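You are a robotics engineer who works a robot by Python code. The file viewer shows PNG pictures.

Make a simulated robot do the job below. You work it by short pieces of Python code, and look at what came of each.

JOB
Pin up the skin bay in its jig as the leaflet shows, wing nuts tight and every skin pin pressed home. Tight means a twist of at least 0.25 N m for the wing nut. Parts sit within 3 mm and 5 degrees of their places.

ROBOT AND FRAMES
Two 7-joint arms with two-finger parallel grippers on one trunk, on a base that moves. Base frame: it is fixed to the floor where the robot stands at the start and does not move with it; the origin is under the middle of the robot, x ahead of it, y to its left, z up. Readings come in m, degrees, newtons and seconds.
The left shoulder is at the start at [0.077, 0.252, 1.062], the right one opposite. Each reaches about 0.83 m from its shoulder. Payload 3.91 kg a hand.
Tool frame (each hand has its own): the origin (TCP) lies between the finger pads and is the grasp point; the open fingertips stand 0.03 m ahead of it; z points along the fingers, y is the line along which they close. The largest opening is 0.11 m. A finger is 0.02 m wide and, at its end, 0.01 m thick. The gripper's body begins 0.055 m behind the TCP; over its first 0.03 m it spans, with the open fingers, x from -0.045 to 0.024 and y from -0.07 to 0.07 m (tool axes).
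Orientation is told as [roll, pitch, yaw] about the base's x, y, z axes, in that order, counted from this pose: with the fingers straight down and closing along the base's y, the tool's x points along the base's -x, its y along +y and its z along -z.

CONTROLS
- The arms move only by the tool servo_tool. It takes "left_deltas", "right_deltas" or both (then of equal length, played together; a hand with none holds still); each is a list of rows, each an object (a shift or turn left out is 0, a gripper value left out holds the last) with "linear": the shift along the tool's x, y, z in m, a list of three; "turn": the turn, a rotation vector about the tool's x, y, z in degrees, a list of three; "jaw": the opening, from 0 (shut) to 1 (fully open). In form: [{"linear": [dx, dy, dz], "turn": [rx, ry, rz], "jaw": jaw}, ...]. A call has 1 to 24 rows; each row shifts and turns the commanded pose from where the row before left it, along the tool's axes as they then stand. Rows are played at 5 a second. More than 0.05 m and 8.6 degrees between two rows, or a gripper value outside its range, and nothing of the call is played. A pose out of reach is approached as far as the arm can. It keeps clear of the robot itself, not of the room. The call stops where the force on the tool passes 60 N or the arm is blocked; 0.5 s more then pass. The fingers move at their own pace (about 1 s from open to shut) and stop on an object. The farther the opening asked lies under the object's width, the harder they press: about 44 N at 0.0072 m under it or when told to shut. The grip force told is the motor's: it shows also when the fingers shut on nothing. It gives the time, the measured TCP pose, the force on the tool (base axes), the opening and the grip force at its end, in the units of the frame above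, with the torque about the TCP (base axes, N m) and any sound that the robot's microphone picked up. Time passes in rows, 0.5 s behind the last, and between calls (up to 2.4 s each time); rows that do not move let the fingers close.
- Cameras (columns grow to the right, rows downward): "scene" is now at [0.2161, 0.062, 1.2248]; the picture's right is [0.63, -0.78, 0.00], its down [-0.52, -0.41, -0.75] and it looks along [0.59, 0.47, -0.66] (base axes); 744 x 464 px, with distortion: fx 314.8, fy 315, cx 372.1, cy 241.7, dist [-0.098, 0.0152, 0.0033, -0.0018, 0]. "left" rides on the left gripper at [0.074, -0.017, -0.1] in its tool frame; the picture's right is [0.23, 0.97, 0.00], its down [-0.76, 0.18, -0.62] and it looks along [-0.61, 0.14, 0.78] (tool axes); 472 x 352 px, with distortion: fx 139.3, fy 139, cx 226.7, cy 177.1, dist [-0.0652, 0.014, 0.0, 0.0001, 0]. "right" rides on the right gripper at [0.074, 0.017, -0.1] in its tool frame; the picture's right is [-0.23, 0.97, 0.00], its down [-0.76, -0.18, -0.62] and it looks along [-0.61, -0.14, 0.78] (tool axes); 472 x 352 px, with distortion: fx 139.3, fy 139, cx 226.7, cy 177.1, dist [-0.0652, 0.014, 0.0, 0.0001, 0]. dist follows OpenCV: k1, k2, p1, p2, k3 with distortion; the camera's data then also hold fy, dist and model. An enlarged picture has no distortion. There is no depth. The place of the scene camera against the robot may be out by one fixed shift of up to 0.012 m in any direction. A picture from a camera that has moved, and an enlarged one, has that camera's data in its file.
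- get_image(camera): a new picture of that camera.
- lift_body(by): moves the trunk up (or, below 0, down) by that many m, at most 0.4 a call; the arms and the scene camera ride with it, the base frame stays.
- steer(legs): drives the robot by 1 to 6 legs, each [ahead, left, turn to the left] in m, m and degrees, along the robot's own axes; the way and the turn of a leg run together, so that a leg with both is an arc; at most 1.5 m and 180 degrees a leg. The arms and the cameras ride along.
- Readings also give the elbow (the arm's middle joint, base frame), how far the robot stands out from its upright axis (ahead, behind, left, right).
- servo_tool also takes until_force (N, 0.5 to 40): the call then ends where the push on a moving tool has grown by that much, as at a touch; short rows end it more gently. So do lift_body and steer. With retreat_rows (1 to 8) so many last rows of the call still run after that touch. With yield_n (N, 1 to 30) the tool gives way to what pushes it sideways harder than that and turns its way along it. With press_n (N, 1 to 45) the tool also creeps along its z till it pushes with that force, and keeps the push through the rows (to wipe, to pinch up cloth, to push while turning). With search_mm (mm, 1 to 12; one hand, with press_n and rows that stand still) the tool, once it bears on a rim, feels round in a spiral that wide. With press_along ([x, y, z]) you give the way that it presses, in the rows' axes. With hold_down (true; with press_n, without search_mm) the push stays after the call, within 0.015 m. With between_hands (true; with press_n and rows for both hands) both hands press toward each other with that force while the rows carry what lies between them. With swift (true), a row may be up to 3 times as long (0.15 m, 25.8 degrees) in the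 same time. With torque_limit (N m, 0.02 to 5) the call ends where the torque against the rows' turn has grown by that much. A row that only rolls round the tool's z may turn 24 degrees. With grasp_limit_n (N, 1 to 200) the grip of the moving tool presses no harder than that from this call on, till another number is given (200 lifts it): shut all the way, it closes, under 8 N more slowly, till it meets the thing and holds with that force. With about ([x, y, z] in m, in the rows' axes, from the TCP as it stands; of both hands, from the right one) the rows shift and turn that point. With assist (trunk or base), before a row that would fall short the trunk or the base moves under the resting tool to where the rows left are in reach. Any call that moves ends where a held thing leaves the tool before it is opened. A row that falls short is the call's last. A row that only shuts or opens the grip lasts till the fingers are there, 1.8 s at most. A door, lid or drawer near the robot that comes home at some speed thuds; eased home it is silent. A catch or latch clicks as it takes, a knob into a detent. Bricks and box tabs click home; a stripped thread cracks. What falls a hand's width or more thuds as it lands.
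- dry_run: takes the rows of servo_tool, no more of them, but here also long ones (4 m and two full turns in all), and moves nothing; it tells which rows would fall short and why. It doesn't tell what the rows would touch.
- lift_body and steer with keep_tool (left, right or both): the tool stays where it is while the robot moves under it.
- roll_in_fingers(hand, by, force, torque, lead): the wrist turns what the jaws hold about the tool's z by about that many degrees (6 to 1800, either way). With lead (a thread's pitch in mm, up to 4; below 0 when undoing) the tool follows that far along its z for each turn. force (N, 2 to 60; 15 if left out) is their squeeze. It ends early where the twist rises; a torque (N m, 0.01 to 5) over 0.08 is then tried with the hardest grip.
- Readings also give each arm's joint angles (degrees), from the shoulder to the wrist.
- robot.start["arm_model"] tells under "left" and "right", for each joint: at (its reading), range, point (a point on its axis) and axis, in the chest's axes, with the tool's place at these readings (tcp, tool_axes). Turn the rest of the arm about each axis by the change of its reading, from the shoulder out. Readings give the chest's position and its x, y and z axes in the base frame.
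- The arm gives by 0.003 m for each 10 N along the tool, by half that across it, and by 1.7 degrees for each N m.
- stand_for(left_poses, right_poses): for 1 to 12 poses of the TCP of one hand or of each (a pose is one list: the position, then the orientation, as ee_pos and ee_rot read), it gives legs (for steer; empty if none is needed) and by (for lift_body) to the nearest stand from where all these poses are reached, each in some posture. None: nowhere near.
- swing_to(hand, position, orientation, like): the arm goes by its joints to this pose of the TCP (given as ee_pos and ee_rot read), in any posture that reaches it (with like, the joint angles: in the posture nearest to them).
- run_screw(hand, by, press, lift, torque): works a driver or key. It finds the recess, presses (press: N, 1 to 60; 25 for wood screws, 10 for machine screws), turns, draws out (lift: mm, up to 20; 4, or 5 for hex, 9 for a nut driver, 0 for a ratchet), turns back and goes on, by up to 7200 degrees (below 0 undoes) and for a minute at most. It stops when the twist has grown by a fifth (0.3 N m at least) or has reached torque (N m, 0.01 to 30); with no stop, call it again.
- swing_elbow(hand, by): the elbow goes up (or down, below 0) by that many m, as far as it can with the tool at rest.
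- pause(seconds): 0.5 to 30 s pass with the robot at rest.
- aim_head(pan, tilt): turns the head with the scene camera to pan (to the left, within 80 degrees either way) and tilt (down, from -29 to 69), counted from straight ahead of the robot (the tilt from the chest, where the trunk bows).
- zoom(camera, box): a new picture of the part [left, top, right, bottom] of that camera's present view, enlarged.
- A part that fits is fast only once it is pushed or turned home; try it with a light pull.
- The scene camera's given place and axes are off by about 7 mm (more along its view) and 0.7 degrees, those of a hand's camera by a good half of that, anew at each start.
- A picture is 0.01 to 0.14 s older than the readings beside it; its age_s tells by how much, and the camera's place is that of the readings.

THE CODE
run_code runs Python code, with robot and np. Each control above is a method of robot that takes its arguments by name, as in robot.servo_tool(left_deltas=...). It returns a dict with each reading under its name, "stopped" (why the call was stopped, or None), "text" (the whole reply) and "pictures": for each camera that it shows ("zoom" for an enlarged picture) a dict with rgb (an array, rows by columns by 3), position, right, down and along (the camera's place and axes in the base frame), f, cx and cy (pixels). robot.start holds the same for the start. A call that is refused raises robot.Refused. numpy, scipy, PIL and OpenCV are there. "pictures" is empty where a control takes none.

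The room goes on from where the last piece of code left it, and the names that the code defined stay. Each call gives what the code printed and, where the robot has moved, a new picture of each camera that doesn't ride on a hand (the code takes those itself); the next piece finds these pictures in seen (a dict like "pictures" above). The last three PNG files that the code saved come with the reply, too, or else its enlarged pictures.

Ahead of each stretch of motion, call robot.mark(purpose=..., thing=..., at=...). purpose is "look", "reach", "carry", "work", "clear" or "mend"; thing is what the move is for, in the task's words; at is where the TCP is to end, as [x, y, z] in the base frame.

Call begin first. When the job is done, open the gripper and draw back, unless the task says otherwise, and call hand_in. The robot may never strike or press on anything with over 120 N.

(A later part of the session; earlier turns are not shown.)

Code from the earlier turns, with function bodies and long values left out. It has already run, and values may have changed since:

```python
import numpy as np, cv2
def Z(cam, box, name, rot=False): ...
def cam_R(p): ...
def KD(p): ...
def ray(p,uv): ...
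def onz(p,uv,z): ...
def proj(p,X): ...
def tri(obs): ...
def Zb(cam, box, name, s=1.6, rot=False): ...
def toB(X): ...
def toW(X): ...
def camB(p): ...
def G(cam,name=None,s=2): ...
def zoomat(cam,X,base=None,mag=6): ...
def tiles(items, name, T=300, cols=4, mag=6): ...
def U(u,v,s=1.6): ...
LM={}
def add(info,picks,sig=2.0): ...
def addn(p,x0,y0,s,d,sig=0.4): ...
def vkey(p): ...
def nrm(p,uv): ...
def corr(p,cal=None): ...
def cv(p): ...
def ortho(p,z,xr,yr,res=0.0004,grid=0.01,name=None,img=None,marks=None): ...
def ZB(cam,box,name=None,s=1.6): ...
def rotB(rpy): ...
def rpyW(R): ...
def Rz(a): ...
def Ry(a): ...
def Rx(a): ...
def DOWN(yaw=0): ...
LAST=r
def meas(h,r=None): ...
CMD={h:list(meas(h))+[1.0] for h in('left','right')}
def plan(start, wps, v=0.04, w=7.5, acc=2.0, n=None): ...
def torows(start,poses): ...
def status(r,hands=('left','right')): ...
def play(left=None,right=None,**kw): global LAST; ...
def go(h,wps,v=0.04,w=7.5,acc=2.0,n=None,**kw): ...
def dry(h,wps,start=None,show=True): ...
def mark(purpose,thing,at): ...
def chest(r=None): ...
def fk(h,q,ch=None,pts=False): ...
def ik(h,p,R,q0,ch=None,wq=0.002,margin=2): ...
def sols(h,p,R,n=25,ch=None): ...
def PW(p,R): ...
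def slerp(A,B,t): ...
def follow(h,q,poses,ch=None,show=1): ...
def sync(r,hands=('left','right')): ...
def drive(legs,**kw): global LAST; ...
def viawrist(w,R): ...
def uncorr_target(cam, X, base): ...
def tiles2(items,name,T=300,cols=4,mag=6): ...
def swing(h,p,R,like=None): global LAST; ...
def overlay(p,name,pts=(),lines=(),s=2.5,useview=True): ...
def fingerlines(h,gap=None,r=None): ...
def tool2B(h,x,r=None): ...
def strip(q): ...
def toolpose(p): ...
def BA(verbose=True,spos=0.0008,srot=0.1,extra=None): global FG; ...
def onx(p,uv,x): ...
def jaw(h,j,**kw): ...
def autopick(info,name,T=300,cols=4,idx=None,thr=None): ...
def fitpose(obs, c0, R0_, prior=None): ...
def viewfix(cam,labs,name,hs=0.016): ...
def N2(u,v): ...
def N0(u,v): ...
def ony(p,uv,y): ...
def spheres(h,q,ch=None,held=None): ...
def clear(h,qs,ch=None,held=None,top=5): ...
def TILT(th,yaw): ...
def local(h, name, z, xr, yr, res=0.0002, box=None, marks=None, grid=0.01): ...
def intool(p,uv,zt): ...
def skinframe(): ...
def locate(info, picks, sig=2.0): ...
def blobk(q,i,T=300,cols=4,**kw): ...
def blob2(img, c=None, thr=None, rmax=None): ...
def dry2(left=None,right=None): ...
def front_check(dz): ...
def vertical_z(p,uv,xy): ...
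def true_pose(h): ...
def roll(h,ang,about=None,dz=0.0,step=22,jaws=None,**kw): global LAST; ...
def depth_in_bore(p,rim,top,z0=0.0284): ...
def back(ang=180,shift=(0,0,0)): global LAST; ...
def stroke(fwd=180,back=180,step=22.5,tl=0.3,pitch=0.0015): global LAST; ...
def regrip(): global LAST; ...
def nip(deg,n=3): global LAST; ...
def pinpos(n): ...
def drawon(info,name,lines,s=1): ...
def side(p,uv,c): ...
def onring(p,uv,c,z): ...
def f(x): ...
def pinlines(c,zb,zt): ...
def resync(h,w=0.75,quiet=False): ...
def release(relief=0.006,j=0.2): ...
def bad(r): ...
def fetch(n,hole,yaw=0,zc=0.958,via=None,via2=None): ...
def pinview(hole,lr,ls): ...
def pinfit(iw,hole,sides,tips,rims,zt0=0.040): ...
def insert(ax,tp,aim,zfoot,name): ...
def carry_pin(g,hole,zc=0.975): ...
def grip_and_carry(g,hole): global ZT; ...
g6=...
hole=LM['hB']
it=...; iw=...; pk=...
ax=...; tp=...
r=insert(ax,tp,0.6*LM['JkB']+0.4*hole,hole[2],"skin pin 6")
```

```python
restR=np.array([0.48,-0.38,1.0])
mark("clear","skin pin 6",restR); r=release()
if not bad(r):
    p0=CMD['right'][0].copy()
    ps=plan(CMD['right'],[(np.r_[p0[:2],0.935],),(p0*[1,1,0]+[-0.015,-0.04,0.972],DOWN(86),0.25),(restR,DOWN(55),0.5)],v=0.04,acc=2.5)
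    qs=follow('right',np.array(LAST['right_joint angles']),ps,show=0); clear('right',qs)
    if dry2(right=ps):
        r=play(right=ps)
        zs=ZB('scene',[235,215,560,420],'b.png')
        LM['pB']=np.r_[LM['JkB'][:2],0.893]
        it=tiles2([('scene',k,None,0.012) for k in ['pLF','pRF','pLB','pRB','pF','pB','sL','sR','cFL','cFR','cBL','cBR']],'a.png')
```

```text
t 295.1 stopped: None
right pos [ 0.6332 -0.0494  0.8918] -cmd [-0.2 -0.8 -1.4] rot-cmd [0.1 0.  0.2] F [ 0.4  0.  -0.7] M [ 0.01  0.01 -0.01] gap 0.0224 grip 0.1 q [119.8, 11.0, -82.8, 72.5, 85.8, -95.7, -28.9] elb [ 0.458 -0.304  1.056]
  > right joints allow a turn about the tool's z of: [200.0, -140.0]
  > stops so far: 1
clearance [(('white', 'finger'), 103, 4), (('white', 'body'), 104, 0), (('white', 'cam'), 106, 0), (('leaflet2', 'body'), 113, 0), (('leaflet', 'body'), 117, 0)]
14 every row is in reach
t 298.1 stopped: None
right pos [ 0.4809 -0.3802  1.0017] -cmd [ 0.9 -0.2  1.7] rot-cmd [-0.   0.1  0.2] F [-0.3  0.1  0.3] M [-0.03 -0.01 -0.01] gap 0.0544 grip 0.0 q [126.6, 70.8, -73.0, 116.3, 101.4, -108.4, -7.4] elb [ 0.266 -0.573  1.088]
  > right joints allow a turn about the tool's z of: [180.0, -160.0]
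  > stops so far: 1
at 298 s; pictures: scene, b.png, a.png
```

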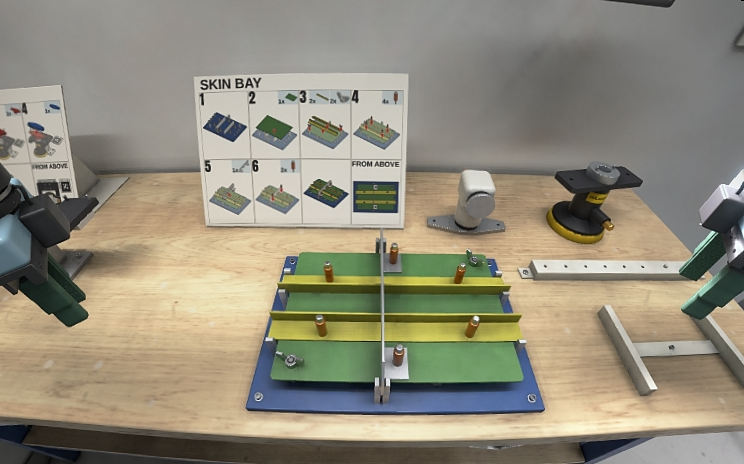

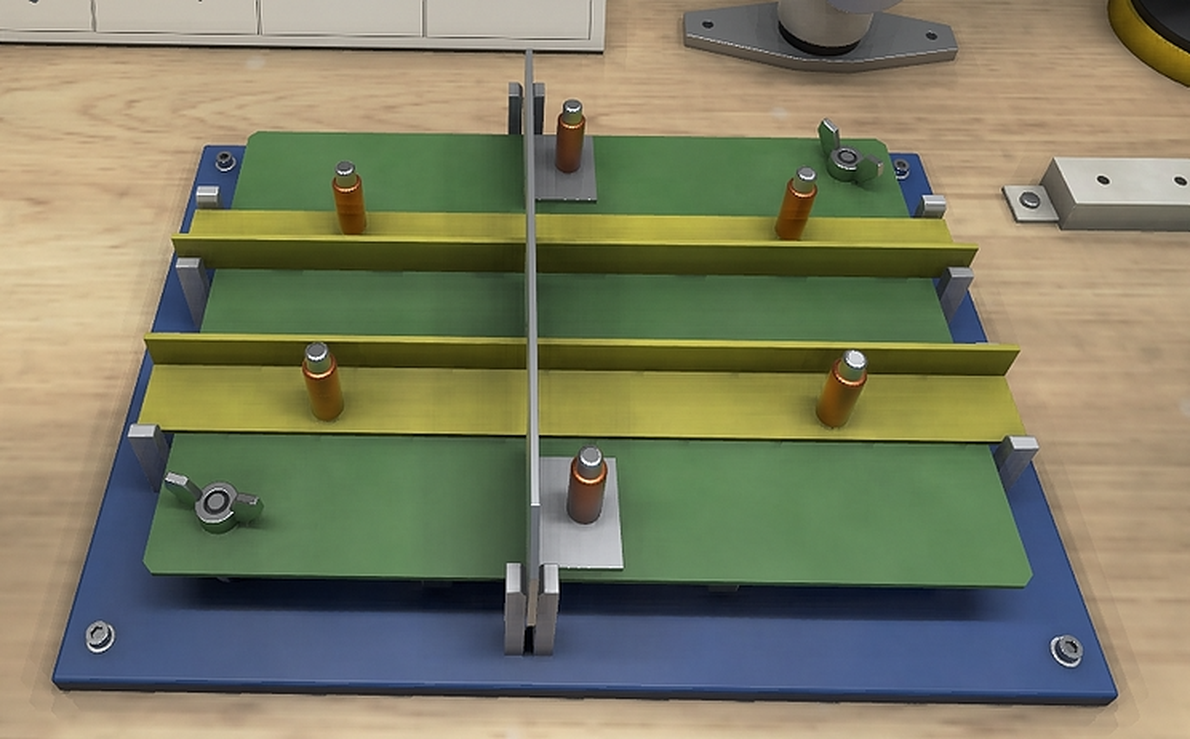

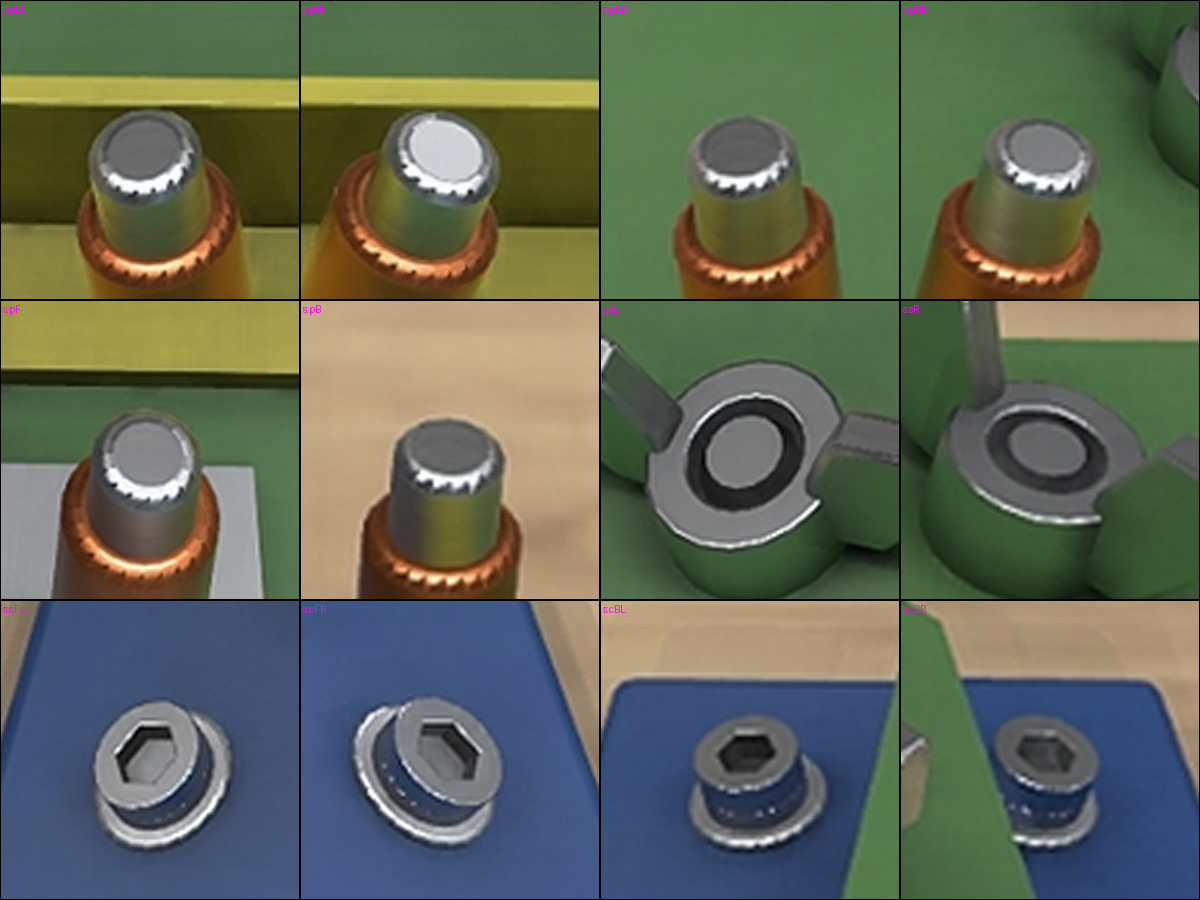

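```python
locate(it,{6:(744,452),7:(1047,450),8:(146,753),9:(448,751),10:(746,751),11:(1047,751)})
for i,uv,k in [(0,(145,146),'LF'),(1,(446,148),'RF'),(2,(744,147),'LB'),(3,(1045,147),'RB'),(4,(147,450),'F'),(5,(447,447),'B')]:
    X=vertical_z(cv(it[i]),uv,LM['Jk'+k]); print(k,'top above foot mm',round((X[2]-0.8511)*1000,1),'side off',((X-LM['Jk'+k])[:2]*1000).round(1))
it3=tiles2([('scene',k,LM['Jk'+k]+[0,0,0.008],0.02) for k in ['LF','F','RF','LB','B','RB']],'a.png',T=400,cols=3)
```

```text
view scene [ 0.4 -0.   0.2] [ 0.01 -0.    0.01] res [ 0.8 -0.  -0.1  0.2 -0.3 -0.3 -0.   0.3 -0.3  0.2  0.  -0.3]
LF top above foot mm 42.4 side off [ 0. -0.]
RF top above foot mm 42.2 side off [0.1 0.1]
LB top above foot mm 42.1 side off [-0.   0.1]
RB top above foot mm 42.2 side off [0.1 0.2]
F top above foot mm 42.7 side off [0.  0.3]
B top above foot mm 42.3 side off [-0.  -0.1]
at 298 s; pictures: a.png
```

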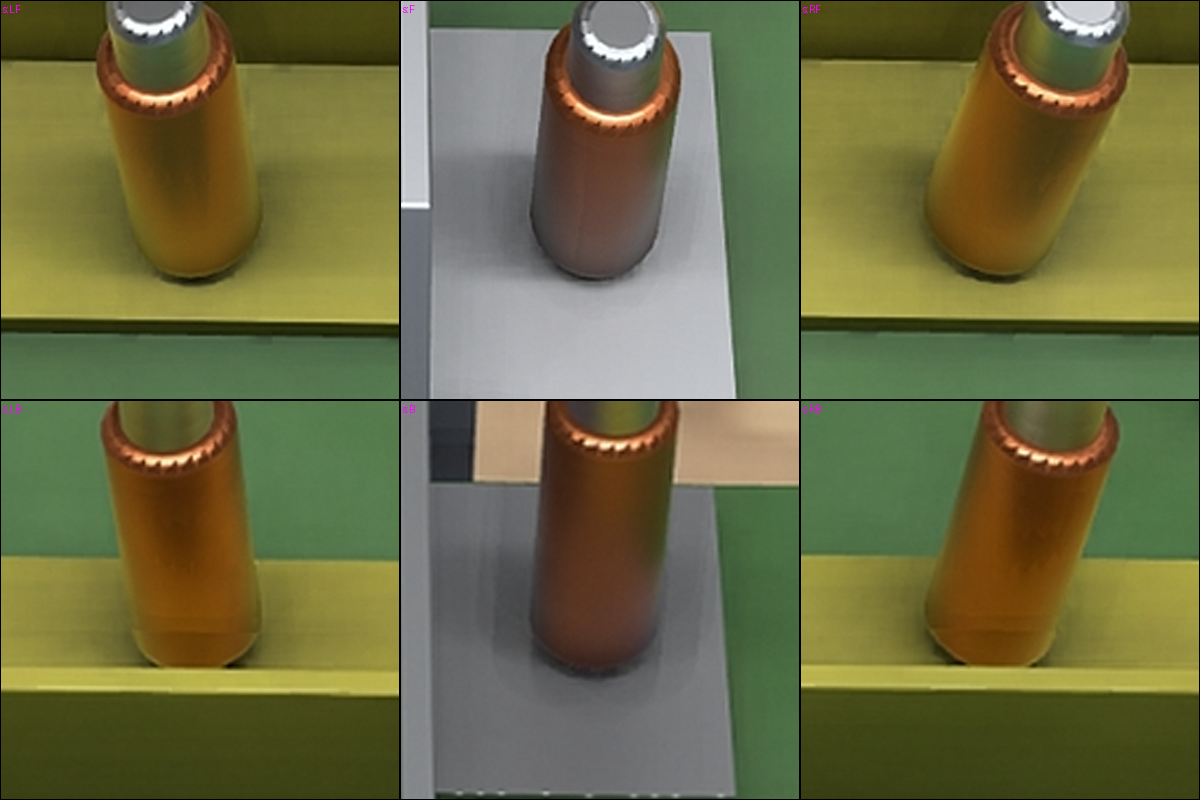

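Request:
hand_in()

```text
Handed in.
```

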